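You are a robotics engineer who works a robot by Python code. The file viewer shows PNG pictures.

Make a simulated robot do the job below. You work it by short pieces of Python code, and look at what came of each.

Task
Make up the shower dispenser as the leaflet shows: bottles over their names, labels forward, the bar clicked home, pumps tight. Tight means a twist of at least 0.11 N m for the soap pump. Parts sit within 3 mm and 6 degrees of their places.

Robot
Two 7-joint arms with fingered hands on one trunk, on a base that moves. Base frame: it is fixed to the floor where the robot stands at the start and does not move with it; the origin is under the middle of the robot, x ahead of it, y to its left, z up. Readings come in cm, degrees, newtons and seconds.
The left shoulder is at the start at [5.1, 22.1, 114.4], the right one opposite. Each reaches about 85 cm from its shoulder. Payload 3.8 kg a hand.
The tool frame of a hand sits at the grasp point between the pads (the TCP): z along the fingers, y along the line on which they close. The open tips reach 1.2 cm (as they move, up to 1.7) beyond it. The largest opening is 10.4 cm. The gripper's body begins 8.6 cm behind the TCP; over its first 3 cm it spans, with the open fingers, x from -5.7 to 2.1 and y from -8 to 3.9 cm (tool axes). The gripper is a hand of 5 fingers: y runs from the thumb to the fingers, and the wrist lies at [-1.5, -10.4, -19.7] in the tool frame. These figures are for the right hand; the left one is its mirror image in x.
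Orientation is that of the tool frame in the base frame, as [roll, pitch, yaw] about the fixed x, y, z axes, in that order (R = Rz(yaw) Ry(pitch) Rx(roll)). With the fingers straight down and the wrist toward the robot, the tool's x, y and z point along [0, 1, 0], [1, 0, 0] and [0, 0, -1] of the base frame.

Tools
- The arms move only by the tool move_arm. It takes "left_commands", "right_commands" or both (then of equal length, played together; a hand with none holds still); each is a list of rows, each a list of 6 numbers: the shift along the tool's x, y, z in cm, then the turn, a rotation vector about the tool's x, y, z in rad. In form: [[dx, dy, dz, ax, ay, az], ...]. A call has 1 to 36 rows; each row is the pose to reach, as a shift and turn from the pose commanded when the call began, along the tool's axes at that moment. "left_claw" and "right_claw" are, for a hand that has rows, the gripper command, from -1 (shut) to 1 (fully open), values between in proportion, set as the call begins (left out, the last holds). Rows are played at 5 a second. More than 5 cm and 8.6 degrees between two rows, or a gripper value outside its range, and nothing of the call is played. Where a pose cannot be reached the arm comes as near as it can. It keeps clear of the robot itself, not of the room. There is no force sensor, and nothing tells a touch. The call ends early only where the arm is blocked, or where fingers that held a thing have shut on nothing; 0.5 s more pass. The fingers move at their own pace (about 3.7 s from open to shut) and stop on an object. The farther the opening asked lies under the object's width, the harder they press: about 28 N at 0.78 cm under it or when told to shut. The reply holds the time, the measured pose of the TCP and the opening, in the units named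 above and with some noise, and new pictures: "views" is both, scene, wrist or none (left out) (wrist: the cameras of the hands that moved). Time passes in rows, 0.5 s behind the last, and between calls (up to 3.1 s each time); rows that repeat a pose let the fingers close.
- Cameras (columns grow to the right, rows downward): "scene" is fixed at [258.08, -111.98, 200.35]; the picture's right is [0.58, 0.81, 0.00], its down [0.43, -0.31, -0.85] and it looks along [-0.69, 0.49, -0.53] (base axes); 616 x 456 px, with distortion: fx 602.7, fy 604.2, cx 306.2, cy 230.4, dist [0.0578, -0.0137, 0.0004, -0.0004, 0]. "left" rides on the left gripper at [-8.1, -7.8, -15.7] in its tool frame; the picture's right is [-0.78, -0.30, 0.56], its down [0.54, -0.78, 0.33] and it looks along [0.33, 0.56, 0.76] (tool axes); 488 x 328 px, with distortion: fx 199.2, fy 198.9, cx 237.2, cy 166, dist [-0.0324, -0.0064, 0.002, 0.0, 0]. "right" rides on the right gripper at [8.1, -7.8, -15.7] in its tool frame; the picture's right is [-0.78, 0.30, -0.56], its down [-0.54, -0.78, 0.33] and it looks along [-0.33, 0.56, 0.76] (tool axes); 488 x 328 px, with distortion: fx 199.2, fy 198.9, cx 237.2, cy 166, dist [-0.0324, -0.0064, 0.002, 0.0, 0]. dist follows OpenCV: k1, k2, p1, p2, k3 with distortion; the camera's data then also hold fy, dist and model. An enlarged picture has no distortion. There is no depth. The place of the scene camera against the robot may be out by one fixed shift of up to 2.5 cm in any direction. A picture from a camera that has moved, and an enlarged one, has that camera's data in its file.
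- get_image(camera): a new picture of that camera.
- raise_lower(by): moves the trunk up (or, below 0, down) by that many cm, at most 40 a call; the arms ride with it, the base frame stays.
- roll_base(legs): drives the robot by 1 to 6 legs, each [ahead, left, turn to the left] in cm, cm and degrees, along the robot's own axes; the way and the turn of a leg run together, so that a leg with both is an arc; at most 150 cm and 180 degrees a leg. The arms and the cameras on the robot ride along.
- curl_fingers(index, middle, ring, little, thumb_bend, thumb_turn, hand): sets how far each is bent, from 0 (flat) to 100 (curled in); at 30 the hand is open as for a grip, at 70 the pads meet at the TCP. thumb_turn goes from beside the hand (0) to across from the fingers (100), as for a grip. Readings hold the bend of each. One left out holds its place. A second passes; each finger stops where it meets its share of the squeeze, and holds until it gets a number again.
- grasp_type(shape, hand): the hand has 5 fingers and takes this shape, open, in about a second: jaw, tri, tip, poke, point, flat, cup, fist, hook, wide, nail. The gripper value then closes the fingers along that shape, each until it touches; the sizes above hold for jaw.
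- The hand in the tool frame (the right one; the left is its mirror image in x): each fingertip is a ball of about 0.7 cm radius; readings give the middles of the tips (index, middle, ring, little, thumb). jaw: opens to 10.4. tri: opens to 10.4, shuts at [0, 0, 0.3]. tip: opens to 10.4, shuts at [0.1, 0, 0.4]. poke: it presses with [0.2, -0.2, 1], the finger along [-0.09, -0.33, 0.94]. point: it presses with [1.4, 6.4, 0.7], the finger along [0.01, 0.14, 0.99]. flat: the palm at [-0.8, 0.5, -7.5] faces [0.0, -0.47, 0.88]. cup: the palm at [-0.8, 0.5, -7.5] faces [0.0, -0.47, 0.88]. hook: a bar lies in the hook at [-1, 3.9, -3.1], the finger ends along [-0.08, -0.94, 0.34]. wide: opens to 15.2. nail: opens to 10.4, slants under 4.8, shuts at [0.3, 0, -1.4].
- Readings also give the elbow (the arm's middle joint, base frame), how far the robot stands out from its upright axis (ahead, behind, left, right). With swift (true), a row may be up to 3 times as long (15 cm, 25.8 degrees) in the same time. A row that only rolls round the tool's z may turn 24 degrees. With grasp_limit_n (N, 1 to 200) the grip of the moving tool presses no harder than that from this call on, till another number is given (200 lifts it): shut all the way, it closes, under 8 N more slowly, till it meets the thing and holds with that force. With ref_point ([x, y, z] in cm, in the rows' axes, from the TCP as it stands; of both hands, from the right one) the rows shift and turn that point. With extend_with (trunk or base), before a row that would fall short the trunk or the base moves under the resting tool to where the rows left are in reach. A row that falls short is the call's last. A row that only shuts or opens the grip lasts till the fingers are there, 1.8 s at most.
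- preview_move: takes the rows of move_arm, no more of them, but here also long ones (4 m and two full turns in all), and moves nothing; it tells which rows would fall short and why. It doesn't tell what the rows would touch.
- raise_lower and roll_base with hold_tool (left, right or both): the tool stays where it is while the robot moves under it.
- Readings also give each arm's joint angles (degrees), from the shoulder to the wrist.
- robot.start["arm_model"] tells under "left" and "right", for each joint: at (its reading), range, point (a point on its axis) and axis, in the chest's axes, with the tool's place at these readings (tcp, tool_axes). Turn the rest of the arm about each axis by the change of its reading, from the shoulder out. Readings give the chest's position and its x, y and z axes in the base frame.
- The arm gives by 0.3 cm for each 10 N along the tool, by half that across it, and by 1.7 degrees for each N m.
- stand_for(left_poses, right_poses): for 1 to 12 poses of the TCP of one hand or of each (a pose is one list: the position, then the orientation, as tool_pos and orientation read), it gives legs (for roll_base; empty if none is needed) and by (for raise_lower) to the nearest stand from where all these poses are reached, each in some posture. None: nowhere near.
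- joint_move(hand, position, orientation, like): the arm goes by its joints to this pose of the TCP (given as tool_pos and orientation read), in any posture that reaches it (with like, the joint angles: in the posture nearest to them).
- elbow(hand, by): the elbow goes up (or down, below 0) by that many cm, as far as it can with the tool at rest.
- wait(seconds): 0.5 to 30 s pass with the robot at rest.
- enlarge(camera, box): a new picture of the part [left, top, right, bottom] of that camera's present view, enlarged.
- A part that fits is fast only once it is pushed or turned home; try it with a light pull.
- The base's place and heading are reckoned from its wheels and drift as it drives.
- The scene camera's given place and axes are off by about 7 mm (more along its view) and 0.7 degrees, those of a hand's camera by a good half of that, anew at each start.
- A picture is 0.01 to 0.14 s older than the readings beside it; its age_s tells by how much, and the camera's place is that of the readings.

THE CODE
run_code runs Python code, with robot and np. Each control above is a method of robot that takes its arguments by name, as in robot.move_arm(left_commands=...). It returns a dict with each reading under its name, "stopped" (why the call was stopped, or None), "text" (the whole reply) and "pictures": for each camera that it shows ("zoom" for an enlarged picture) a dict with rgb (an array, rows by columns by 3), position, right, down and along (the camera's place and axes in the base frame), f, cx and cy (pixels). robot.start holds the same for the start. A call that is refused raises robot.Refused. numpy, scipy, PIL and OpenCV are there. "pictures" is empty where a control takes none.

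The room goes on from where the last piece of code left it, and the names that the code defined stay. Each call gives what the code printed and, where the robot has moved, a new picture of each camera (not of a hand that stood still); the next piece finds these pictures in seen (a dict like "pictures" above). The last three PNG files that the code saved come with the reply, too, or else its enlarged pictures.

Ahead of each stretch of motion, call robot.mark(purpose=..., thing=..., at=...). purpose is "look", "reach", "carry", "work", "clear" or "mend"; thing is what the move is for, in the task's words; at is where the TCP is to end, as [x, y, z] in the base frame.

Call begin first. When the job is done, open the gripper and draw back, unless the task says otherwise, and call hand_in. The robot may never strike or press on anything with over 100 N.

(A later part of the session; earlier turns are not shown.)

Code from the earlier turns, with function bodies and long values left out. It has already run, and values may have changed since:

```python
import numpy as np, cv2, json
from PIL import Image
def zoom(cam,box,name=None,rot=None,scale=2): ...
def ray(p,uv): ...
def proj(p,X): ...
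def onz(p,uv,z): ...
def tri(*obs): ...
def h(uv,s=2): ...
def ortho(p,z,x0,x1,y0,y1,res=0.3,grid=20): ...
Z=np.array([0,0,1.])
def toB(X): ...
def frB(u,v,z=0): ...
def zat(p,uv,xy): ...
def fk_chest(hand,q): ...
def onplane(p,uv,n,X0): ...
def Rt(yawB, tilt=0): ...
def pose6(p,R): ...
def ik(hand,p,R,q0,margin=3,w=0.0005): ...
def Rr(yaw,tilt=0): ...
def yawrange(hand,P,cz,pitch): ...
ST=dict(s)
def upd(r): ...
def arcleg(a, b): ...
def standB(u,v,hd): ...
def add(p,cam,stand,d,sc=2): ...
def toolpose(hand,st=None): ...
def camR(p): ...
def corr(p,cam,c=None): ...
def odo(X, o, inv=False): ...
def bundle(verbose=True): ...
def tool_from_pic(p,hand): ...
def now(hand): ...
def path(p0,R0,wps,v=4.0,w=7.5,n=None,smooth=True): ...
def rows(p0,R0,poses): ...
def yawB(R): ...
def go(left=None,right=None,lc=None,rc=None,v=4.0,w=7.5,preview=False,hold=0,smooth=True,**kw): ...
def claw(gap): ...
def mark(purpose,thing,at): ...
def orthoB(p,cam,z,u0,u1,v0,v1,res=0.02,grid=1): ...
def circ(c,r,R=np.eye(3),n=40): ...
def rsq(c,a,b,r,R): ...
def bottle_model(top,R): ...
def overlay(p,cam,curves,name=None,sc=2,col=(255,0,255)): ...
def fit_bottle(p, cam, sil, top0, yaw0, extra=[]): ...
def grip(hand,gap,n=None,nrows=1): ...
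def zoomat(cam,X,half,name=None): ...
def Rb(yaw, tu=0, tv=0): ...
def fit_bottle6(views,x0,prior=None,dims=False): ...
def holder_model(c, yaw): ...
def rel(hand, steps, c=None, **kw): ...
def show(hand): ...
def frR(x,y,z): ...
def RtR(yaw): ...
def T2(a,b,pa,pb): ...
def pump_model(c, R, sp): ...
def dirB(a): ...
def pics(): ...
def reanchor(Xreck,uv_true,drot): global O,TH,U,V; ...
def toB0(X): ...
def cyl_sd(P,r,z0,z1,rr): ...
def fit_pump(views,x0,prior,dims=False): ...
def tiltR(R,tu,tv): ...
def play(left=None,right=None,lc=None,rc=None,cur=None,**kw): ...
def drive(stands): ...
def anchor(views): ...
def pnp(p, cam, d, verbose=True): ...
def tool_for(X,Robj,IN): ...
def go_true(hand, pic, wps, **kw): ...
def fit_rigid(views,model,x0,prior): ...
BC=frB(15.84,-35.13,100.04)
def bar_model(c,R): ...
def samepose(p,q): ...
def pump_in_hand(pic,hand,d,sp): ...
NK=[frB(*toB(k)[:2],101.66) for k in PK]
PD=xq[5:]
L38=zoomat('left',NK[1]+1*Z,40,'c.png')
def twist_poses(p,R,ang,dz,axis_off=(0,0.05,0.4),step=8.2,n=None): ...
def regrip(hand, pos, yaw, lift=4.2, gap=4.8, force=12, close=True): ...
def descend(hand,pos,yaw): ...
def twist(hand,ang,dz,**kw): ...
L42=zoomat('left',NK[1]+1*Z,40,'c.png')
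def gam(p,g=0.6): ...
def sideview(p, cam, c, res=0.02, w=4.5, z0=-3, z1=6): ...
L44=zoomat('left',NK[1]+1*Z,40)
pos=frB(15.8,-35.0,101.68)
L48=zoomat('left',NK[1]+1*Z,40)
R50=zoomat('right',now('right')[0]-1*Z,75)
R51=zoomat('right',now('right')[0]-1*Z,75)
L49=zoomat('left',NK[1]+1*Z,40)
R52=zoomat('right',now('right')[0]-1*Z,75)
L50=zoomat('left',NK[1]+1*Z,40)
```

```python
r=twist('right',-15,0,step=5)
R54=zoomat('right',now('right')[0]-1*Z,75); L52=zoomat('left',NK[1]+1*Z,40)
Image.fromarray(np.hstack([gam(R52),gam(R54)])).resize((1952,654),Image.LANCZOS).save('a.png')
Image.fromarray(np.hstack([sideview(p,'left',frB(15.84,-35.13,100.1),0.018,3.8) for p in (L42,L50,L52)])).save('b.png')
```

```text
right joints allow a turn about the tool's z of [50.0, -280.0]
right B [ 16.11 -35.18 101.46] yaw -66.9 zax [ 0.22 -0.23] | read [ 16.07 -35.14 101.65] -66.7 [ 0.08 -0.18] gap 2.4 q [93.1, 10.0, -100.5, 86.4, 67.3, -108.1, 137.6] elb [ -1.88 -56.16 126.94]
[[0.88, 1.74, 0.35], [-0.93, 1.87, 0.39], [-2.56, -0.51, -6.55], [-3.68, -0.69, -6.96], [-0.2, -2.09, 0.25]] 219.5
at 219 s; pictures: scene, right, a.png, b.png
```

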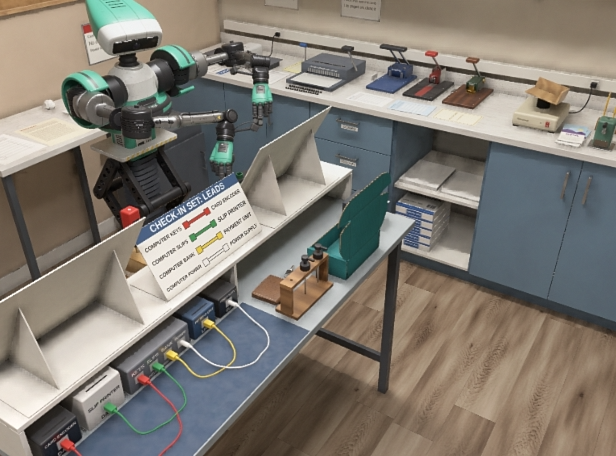

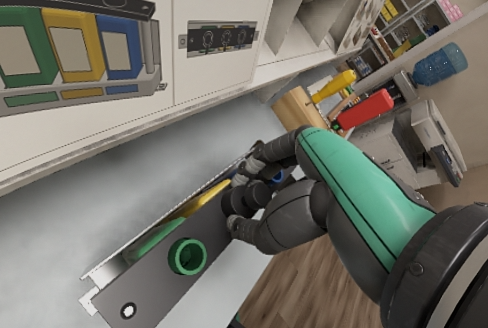

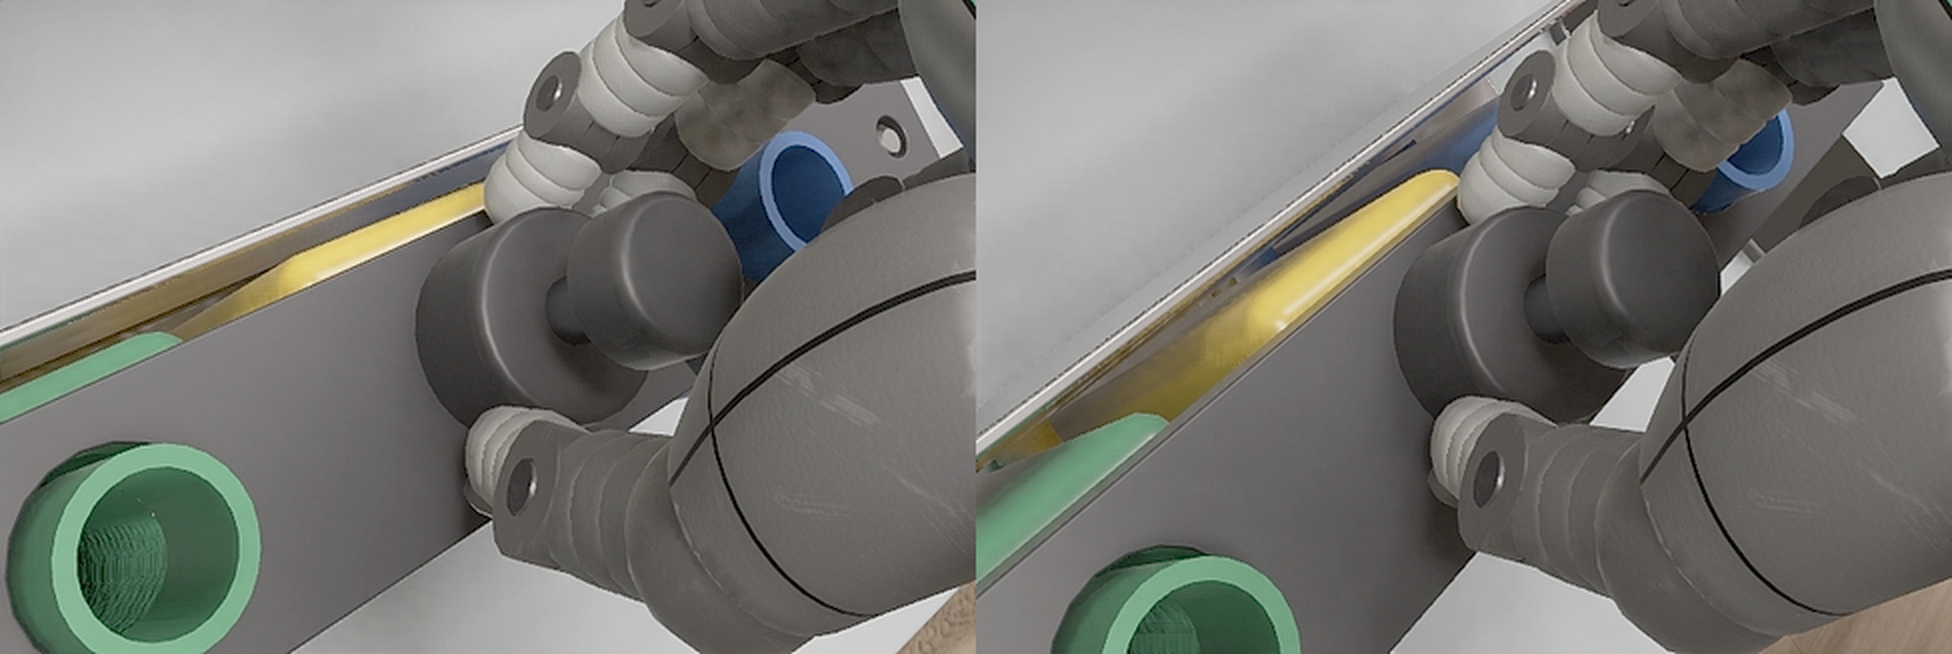

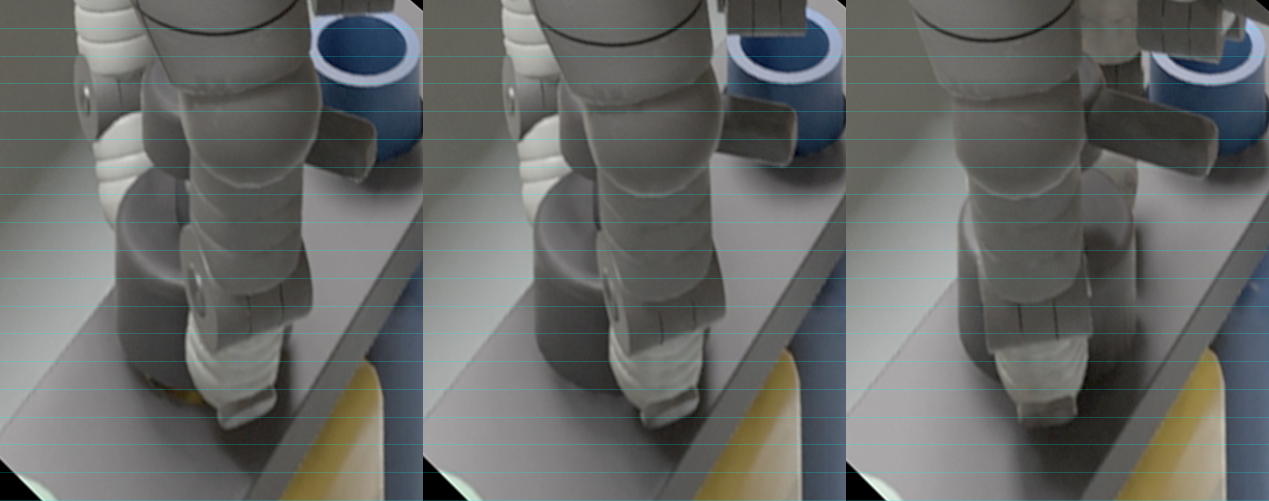

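```python
r=grip('right',0,17)
r=twist('right',-15,0,step=5)
R55=zoomat('right',now('right')[0]-1*Z,75); L53=zoomat('left',NK[1]+1*Z,40)
Image.fromarray(np.hstack([gam(R54),gam(R55)])).resize((1952,654),Image.LANCZOS).save('a.png')
Image.fromarray(np.hstack([sideview(p,'left',frB(15.84,-35.13,100.1),0.018,3.8) for p in (L42,L50,L52,L53)])).save('b.png')
```

```text
right B [ 16.14 -35.15 101.55] yaw -67.0 zax [ 0.19 -0.27] | read [ 16.05 -35.16 101.65] -67.1 [ 0.08 -0.18] gap 2.33 q [93.1, 9.9, -100.4, 86.3, 67.3, -108.2, 137.7] elb [ -1.88 -56.16 126.94]
[[0.88, 1.74, 0.35], [-0.83, 1.71, 0.3], [-2.56, -0.51, -6.55], [-3.68, -0.69, -6.96], [-0.15, -2.15, 0.32]] [62.0, 63.0, 100.0, 100.0, 59.0, 100.0] 220.1
right joints allow a turn about the tool's z of [50.0, -280.0]
right joints allow a turn about the tool's z of [40.0, -290.0]
right B [ 16.01 -35.02 101.58] yaw -81.7 zax [-0.09 -0.24] | read [ 15.95 -35.26 101.64] -81.7 [-0.28 -0.14] gap 2.13 q [95.3, 5.3, -103.9, 77.8, 77.4, -109.7, 148.3] elb [ -1.61 -53.8  128.25]
[[0.88, 1.74, 0.35], [-0.87, 1.59, 0.33], [-2.56, -0.51, -6.55], [-3.68, -0.69, -6.96], [-0.2, -1.99, 0.19]] 221.3
at 221 s; pictures: scene, right, a.png, b.png
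```

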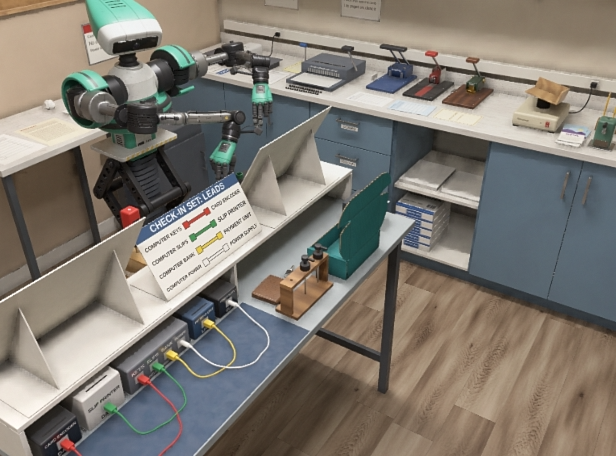

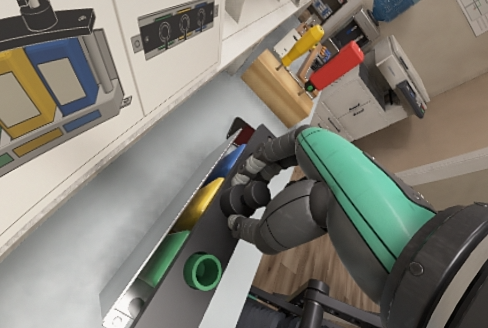

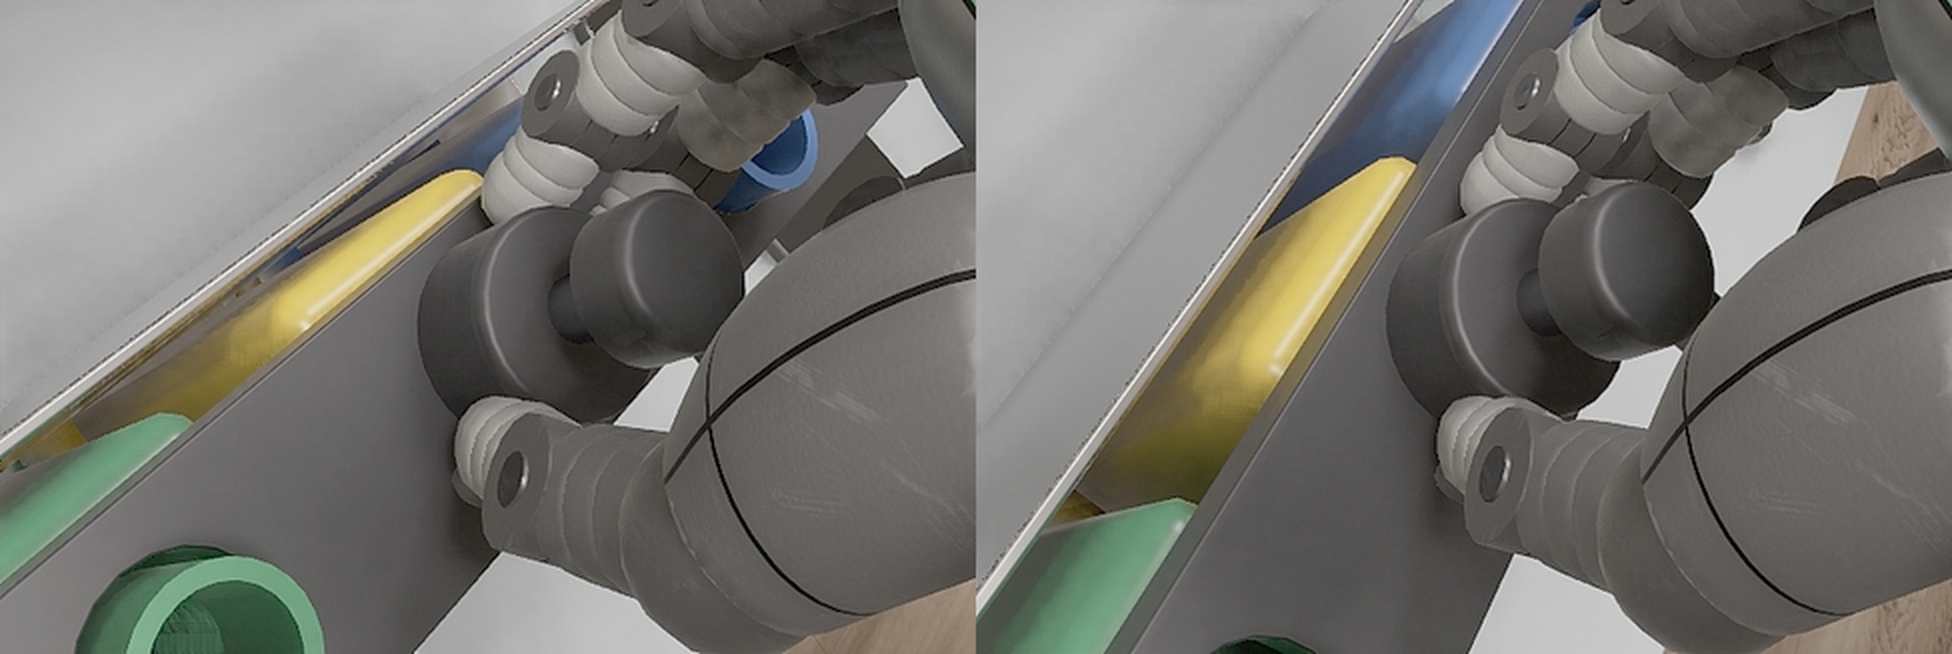

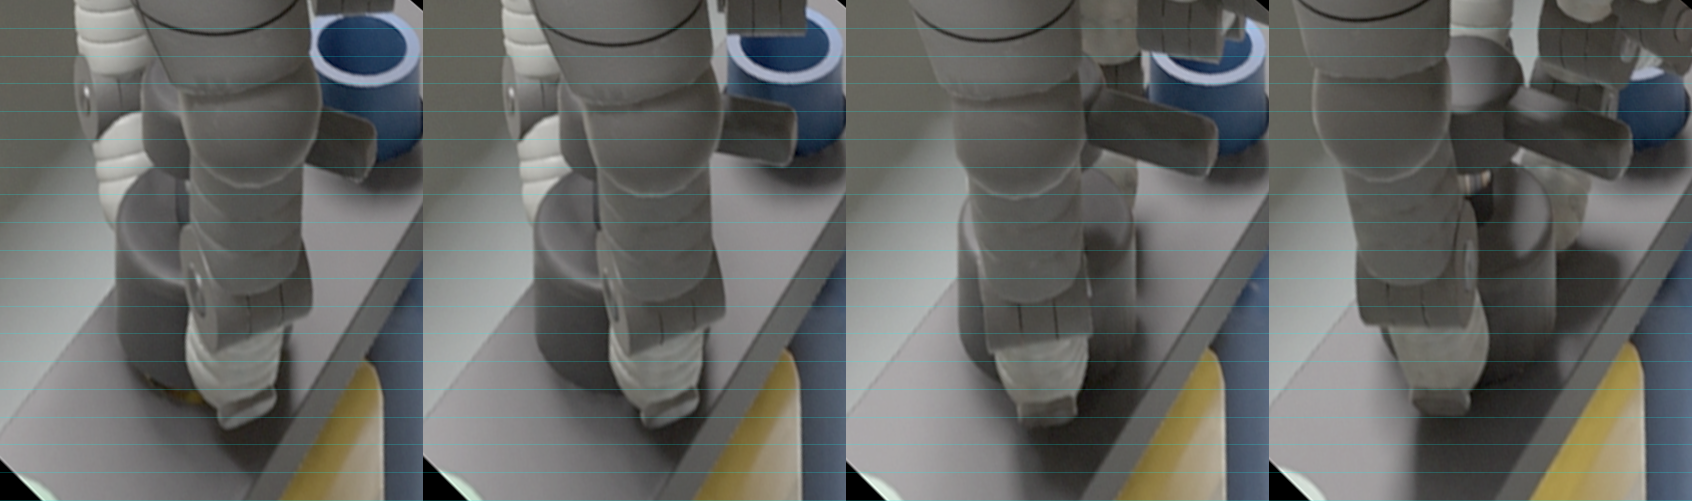

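```python
print(PD)
P=pics()
for k in P: Image.fromarray(P[k]['rgb']).resize((P[k]['rgb'].shape[1]*2,P[k]['rgb'].shape[0]*2),Image.LANCZOS).save(k+'.png')
```

```text
[1.65 1.66 1.1  3.02 4.23 9.65 0.24]
at 221 s; pictures: left.png, right.png, scene.png
```

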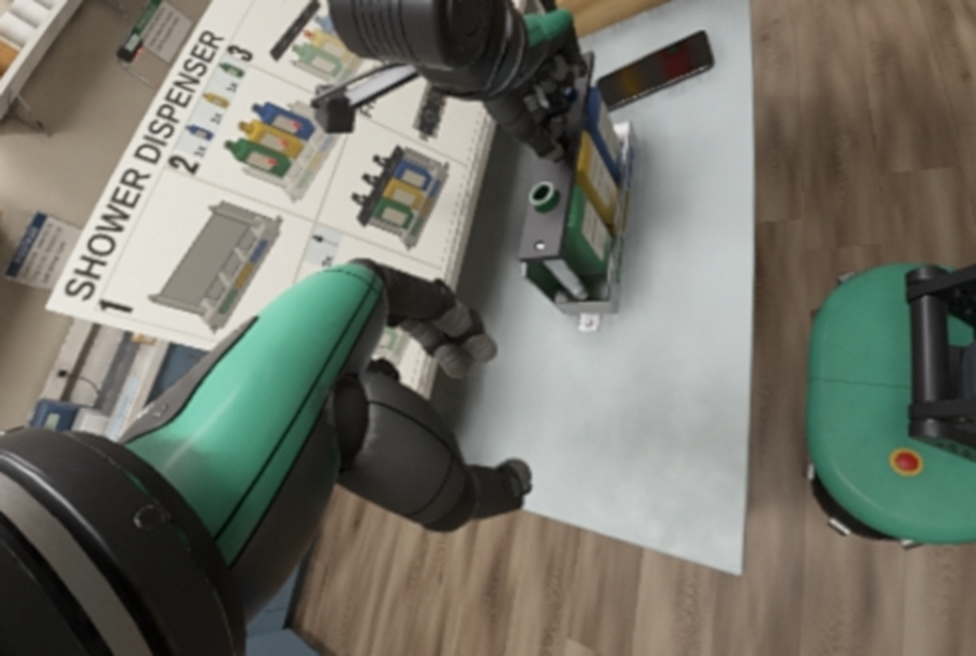

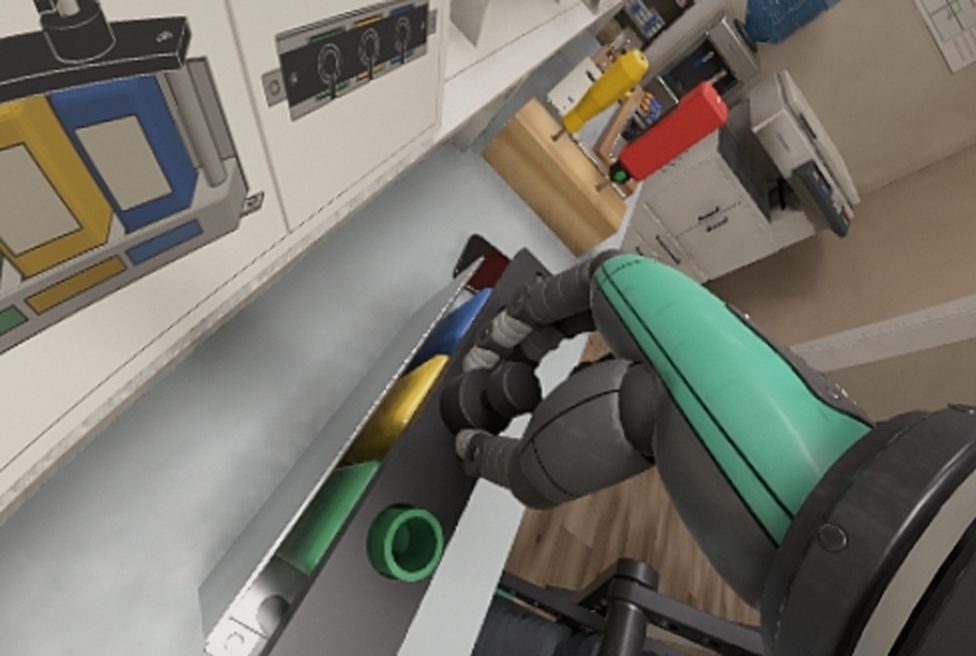

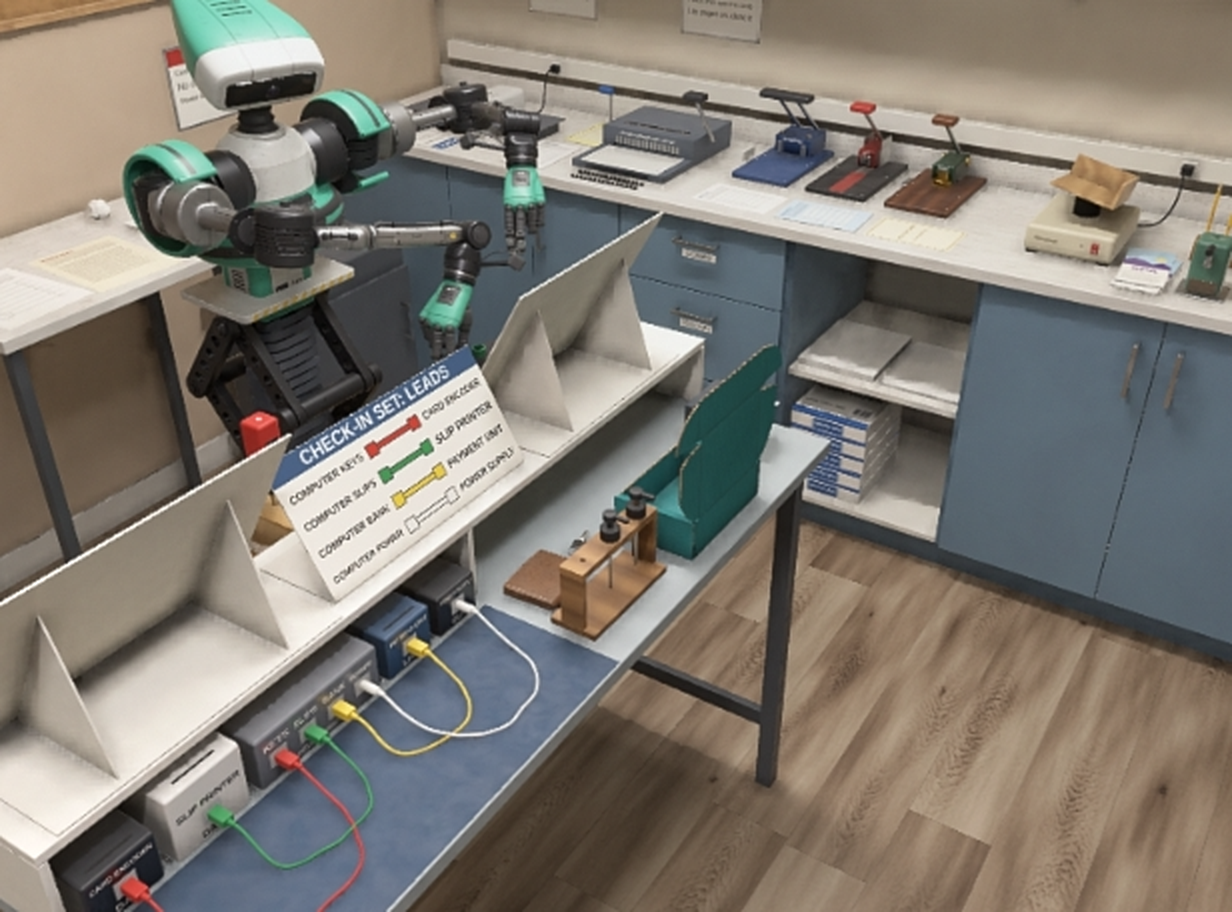

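```python
p,R=now('right'); y0=yawB(R)
mark('clear','soap pump',p+9*Z)
ps=[(p,R)]*3+[(p+0.6*Z,R),(p+2.2*Z,Rt(y0)),(p+4.6*Z,Rt(y0)),(p+7.2*Z,Rt(y0+5)),(p+9*Z,Rt(y0+12))]
r=play(right=ps,rc=claw(4.8))
pL=zoomat('left',frB(15.84,-35.13,99),55,'L.png'); pR=zoomat('right',frB(15.84,-35.13,101),70,'R.png')
```

```text
right joints allow a turn about the tool's z of [70.0, -270.0]
right B [ 16.25 -35.36 110.56] yaw -70.3 zax [0.18 0.03] | read [ 16.26 -35.53 110.65] -70.5 [ 0.03 -0.09] gap 4.81 q [110.3, 8.5, -105.5, 85.1, 84.8, -107.6, 137.6] elb [ -2.97 -55.37 135.21]
at 224 s; pictures: scene, right, L.png, R.png
```

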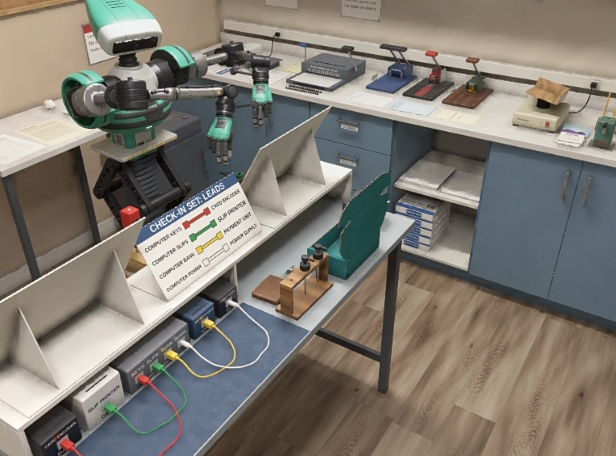

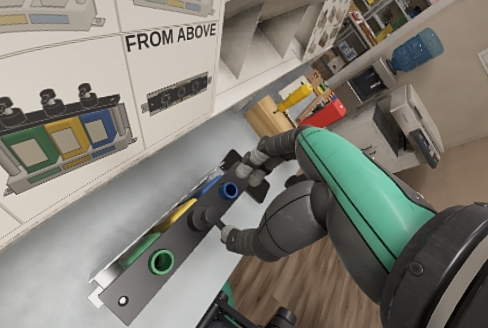

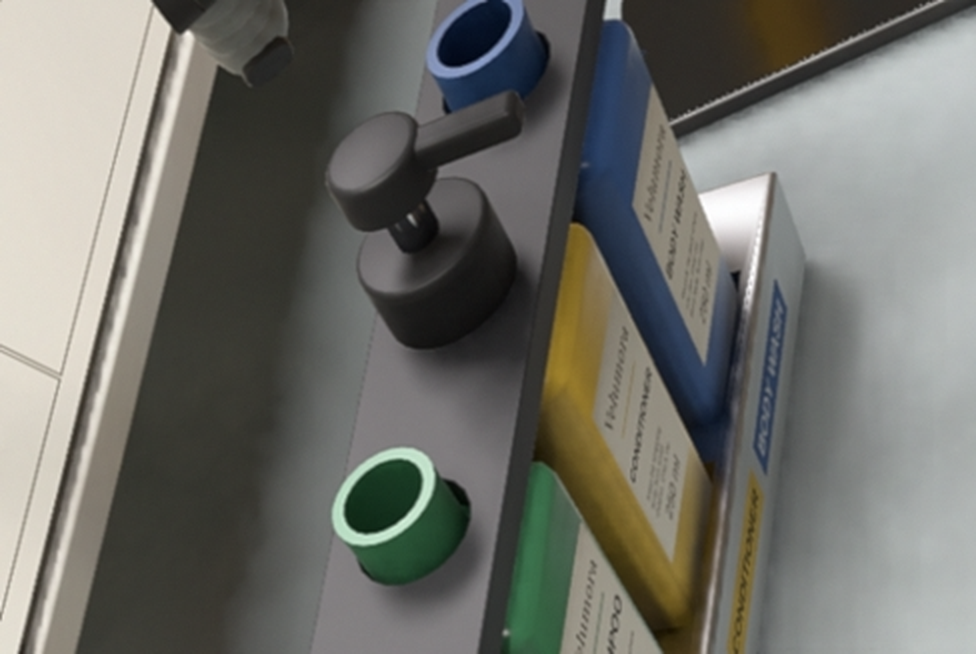

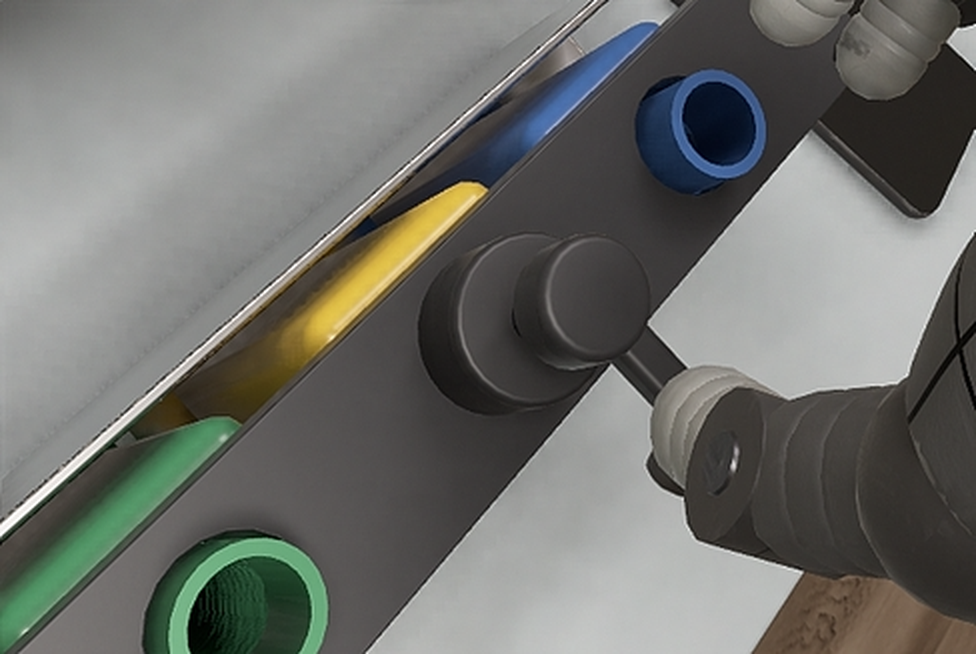

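```python
a=orthoB(pL,'left',104.2,11,19,-40,-30,0.015); b=orthoB(pR,'right',104.2,11,19,-40,-30,0.015)
Image.fromarray(np.hstack([a,b])).save('o.png')
pL2=zoomat('left',frB(14.5,-35.13,93),70,'L.png'); pR2=zoomat('right',frB(15.84,-35.13,97),110,'R.png')
```

```text
at 224 s; pictures: o.png, L.png, R.png
```

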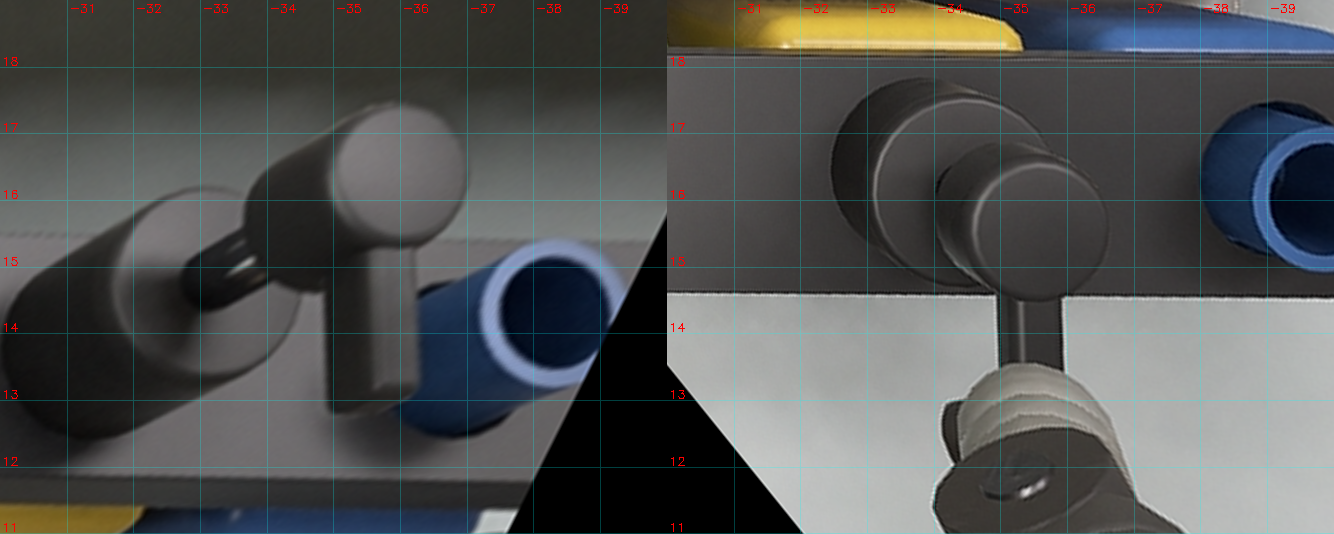

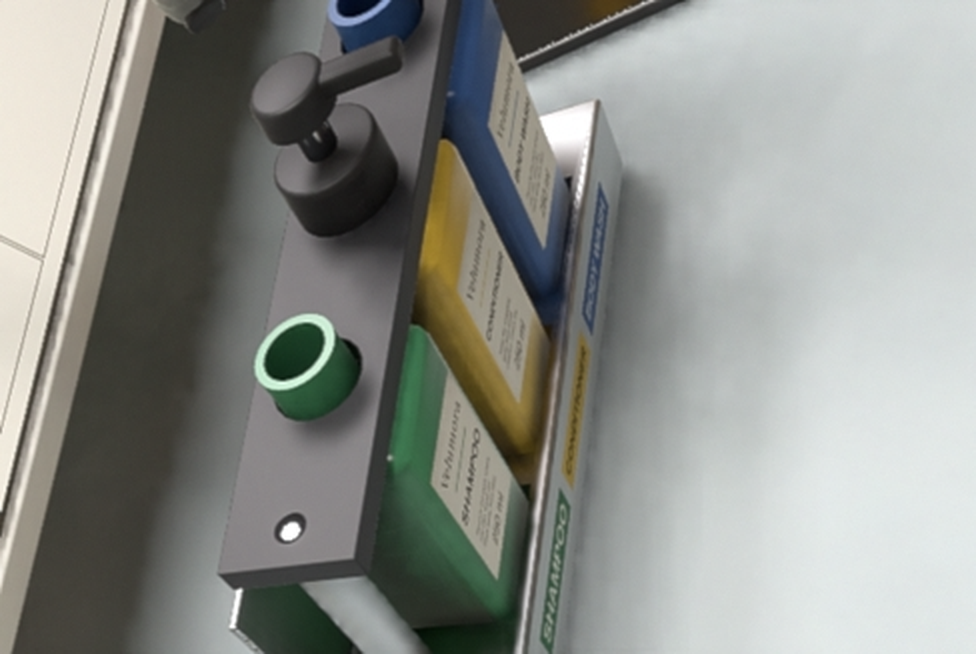

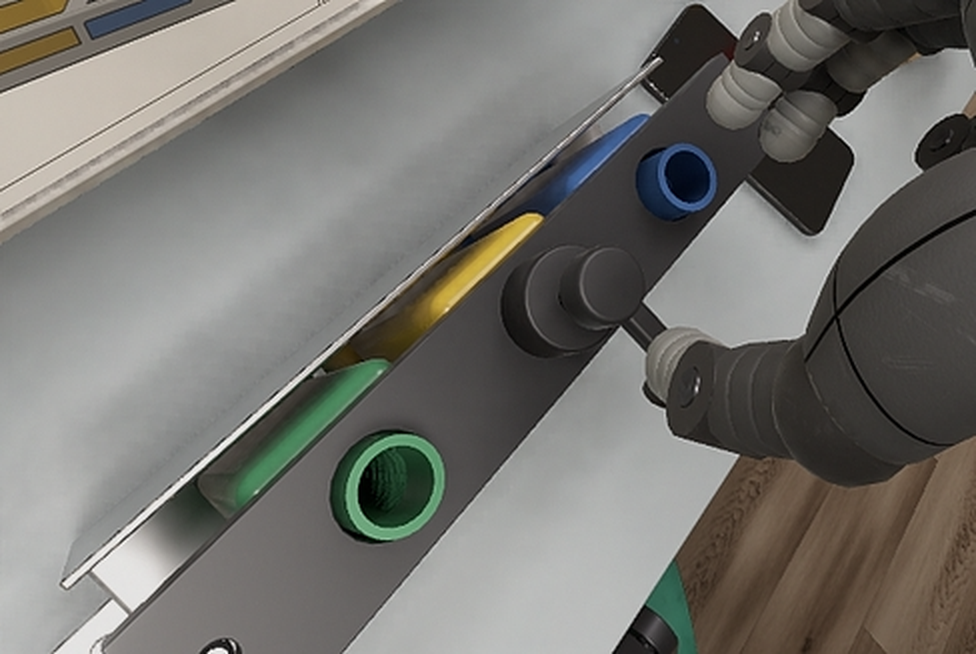

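```python
print(ST['right_fingertips'],ST['right_bend']); print(ST['left_fingertips'],ST['left_bend'])
print(ST['stands out'],ST['robot x, y, heading'])
zoom('scene',[240,160,420,330],'S.png')
go(left=[(frR(48,8,124),RtR(-65))],right=[(frR(48,-24,124),RtR(-45))],preview=True);
```

```text
[[0.92, 3.08, 0.39], [-0.85, 3.09, 0.51], [-2.61, -0.7, -5.65], [-3.59, -0.83, -6.18], [-0.01, -3.28, 0.31]] [52.0, 51.0, 95.0, 96.0, 50.0, 100.0]
[[-0.96, 3.06, 0.42], [0.86, 3.22, 0.34], [2.59, -0.71, -5.67], [3.58, -0.83, -6.17], [-0.04, -3.24, 0.31]] [51.0, 51.0, 95.0, 96.0, 51.0, 100.0]
[52.1, 37.2, 57.8, 34.0] [33.77, -30.33, 17.2]
8 every row is in reach
left fingertips at the last pose, as now bent (base frame): [[78.7, -11.5, 123.4], [80.1, -10.3, 123.4], [78.7, -6.4, 129.4], [79.4, -5.6, 130.0], [75.0, -6.1, 123.5]]
right fingertips at the last pose, as now bent (base frame): [[89.8, -39.7, 123.6], [89.0, -41.2, 123.6], [84.9, -41.0, 129.6], [84.3, -41.9, 130.2], [83.8, -37.6, 123.7]]
at 224 s; pictures: scene, S.png
```

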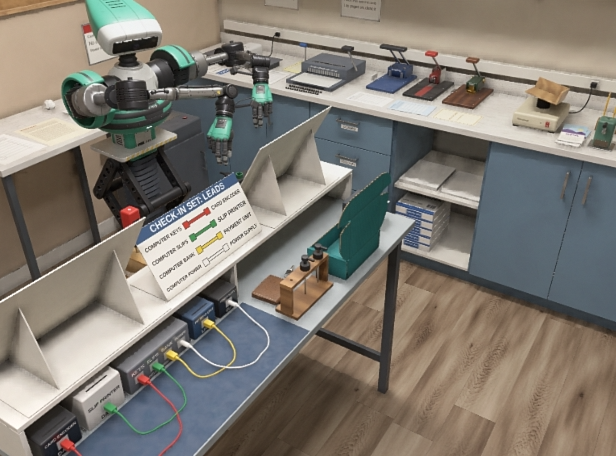

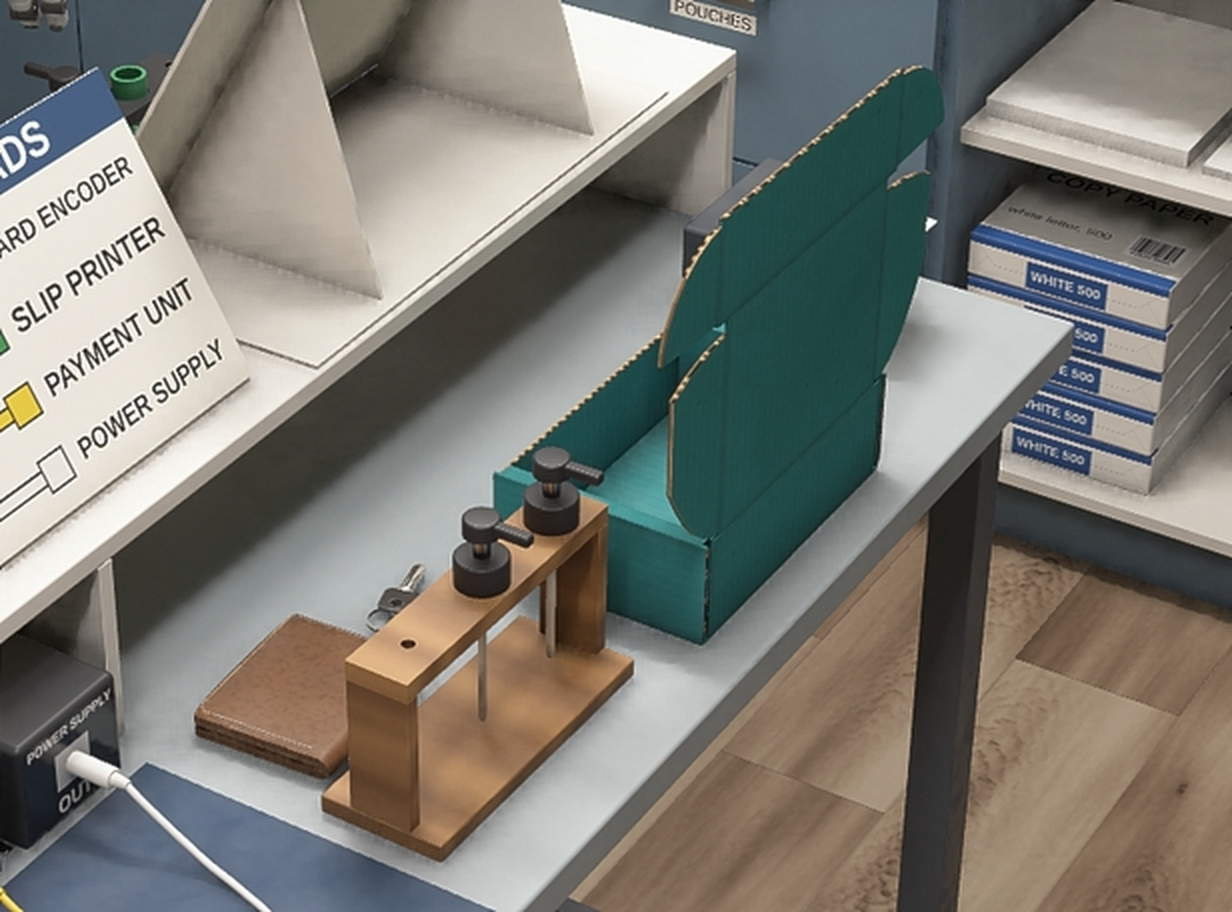

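```python
mark('reach','soap pump',frB(65,-53.4,124))
r=go(left=[(frR(48,8,124),RtR(-65))],right=[(frR(48,-24,124),RtR(-45))]); print(ST['stands out'])
if not r['stopped']:
    r=drive([(-36,45,0),(108,44,0)])
```

```text
left joints allow a turn about the tool's z of [80.0, -180.0]
right joints allow a turn about the tool's z of [80.0, -180.0]
left B [ 16.9  -25.03 123.68] yaw -68.5 zax [-0.35  0.13] | read [ 16.89 -25.13 123.75] -68.7 [-0.42  0.26] gap 4.93 q [97.6, 43.4, -69.9, 94.8, 103.7, -77.4, -10.7] elb [ -4.29   8.49 130.48]
right B [ 14.74 -57.15 123.82] yaw -48.7 zax [-0.32 -0.17] | read [ 14.99 -57.04 123.99] -48.7 [-0.42  0.03] gap 4.81 q [134.4, 49.8, -111.7, 107.7, 81.8, -98.4, 94.6] elb [-15.91 -73.6  140.01]
[54.8, 37.2, 47.7, 50.1]
[[ -6.91  74.8    3.71]
 [144.    -1.     0.  ]]
at [107.11  41.76] -1.6072350645205518 [54.8, 35.2, 47.7, 50.1] 243.3 4.93 4.81
at 243 s; pictures: scene, right, left
```

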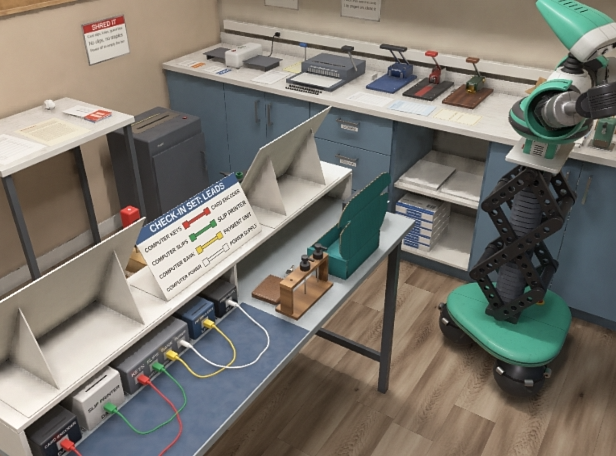

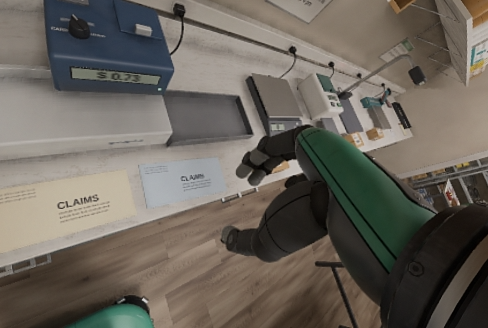

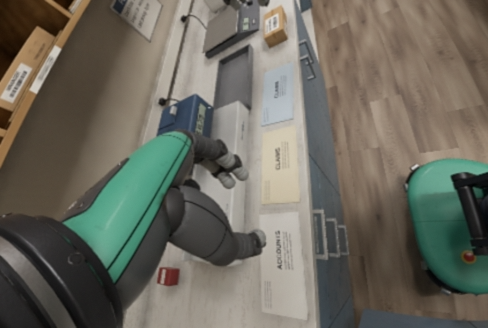

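```python
q=corr(seen['left'],'left')
a=toB(onz(q,(295,15),90)); b=toB(onz(q,(309,322),90)); print(a,b,np.degrees(np.arctan2(*(b-a)[[0,1]])))
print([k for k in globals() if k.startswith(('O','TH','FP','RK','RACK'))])
print(toB(onz(q,(400,320),0)),toB(onz(q,(480,322),0)))
```

```text
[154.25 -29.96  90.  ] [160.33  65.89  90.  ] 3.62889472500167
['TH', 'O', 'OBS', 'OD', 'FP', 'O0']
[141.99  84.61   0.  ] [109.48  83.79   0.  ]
at 243 s; pictures: none, as the robot has not moved
```

```python
reanchor(ST['robot x, y, heading'],(106.5,43.5),-3.0)
mark('reach','soap pump',frB(65,-53.4,124))
r=drive([(110,36,-179.9,-1)])
```

```text
robot in bench frame [106.5  43.5] 1.3927649354794482
[[  11.94    5.38 -181.29]]
Traceback (most recent call last):
  File "code113", line 3, in <module>
    r=drive([(110,36,-179.9,-1)])
  File "code53", line 10, in drive
    r=upd(robot.roll_base(legs=legs)); x=ST['robot x, y, heading']; print('at',toB(x)[:2],x[2]-np.degrees(TH),ST['stands out'],ST['time_s'],ST['left_finger_gap'],ST['right_finger_gap']); return r
          ~~~~~~~~~~~~~~~^^^^^^^^^^^
Refused: -181.29276493547945 is not a number from -180 to 180
at 243 s; pictures: none, as the robot has not moved
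```

```python
r=drive([(110,36,-178,-1)])
```

```text
[[  11.9     5.13 -179.39]]
at [110.12  35.54] -180.50723506452056 [54.6, 36.2, 47.7, 50.1] 250.9 4.93 4.81
at 251 s; pictures: scene, right, left
```

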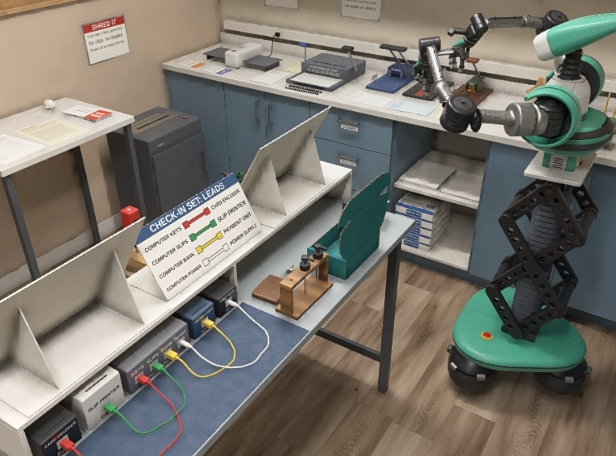

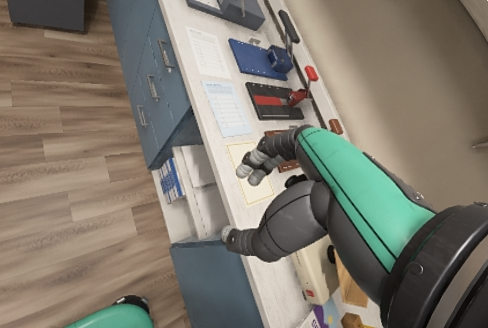

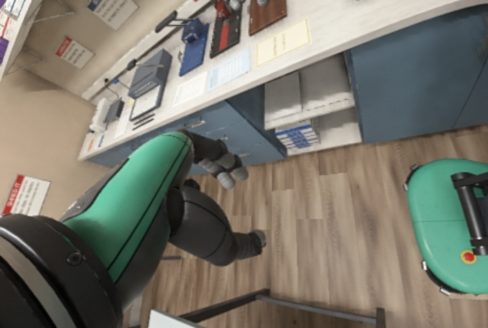

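```python
q=corr(seen['left'],'left'); q2=corr(seen['right'],'right')
print('corner',toB(onz(q,(152,309),86.2)))
a=toB(onz(q,(266,290),0)); b=toB(onz(q,(381,309),0)); print('legs',a,b,np.degrees(np.arctan2(*(b-a)[[1,0]])))
a=toB(onz(q,(200,105),90)); b=toB(onz(q,(440,6),90)); print(a,b,np.degrees(np.arctan2(*(b-a)[[1,0]])))
a=toB(onz(q2,(160,3),87)); b=toB(onz(q2,(265,325),87)); print(a,b,np.degrees(np.arctan2(*(b-a)[[1,0]])))
```

```text
corner [ 0.16  1.63 86.2 ]
legs [ 3.2  -3.13  0.  ] [68.7 -4.   0. ] -0.7638017962527646
[15.94 82.72 90.  ] [97.66 81.4  90.  ] -0.9245797545323299
[-17.66  84.25  87.  ] [97.84 81.77 87.  ] -1.2291290792459164
at 251 s; pictures: none, as the robot has not moved
```

```python
reanchor(onz(q,(152,309),86.2),(0,0),-0.9)
mark('reach','soap pump',frB(65,-53.4,124))
r=drive([(113,-62,-180)])
pL=zoomat('left',frB(65,-58,100),70,'L.png')
```

```text
robot in bench frame [109.41  35.63] -179.60723506452055
[[-3.25 97.65 -0.39]]
at [111.34 -63.39] -182.20723506452055 [54.7, 35.7, 47.8, 50.0] 256.8 4.93 4.81
at 257 s; pictures: scene, right, left, L.png
```

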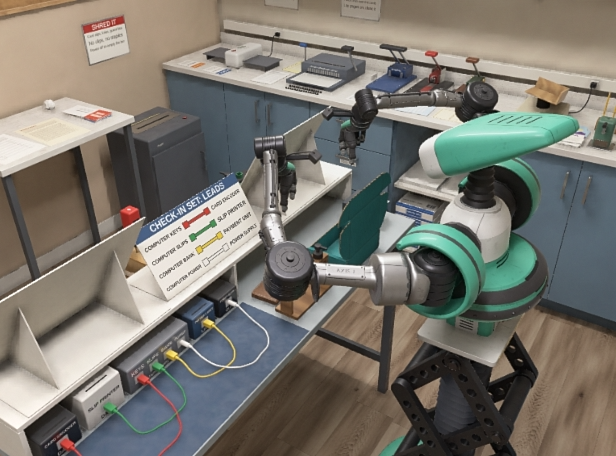

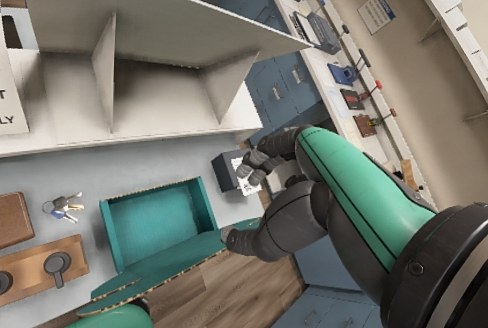

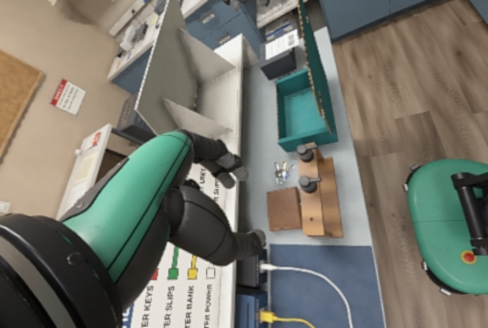

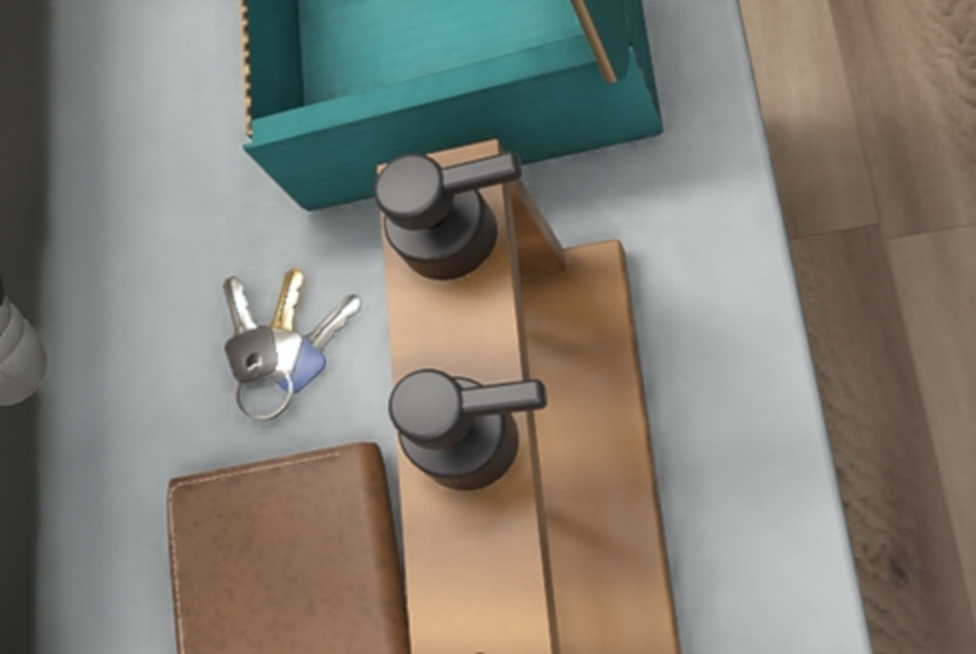

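```python
pR=zoom('right',[0,225,150,326],'R.png')
q=corr(pL,'left')
Cc=onz(q,h((409,184)),102.0); Bc=onz(q,h((425,403)),102.0); print(toB(Cc),toB(Bc),np.degrees(np.arctan2(*(toB(Cc)-toB(Bc))[[0,1]])))
for c,t in ((Cc,(516,162)),(Bc,(542,392))):
    d=toB(onz(q,h(t),101.95))-toB(c); print('spout',np.degrees(np.arctan2(d[1],d[0])))
a=toB(onz(q,h((738,2)),86.2)); b=toB(onz(q,h((870,650)),86.2)); print(a,b,np.degrees(np.arctan2(*(a-b)[[0,1]])))
pL2=zoom('left',[230,0,410,150],'L2.png')
```

```text
[ 63.88 -53.79 102.  ] [ 63.62 -60.7  102.  ] 2.176216532201557
spout -1.7992895022901056
spout -3.4556306239701056
[ 73.17 -41.35  86.2 ] [ 72.64 -66.1   86.2 ] 1.2079372551187404
at 257 s; pictures: R.png, L2.png
```

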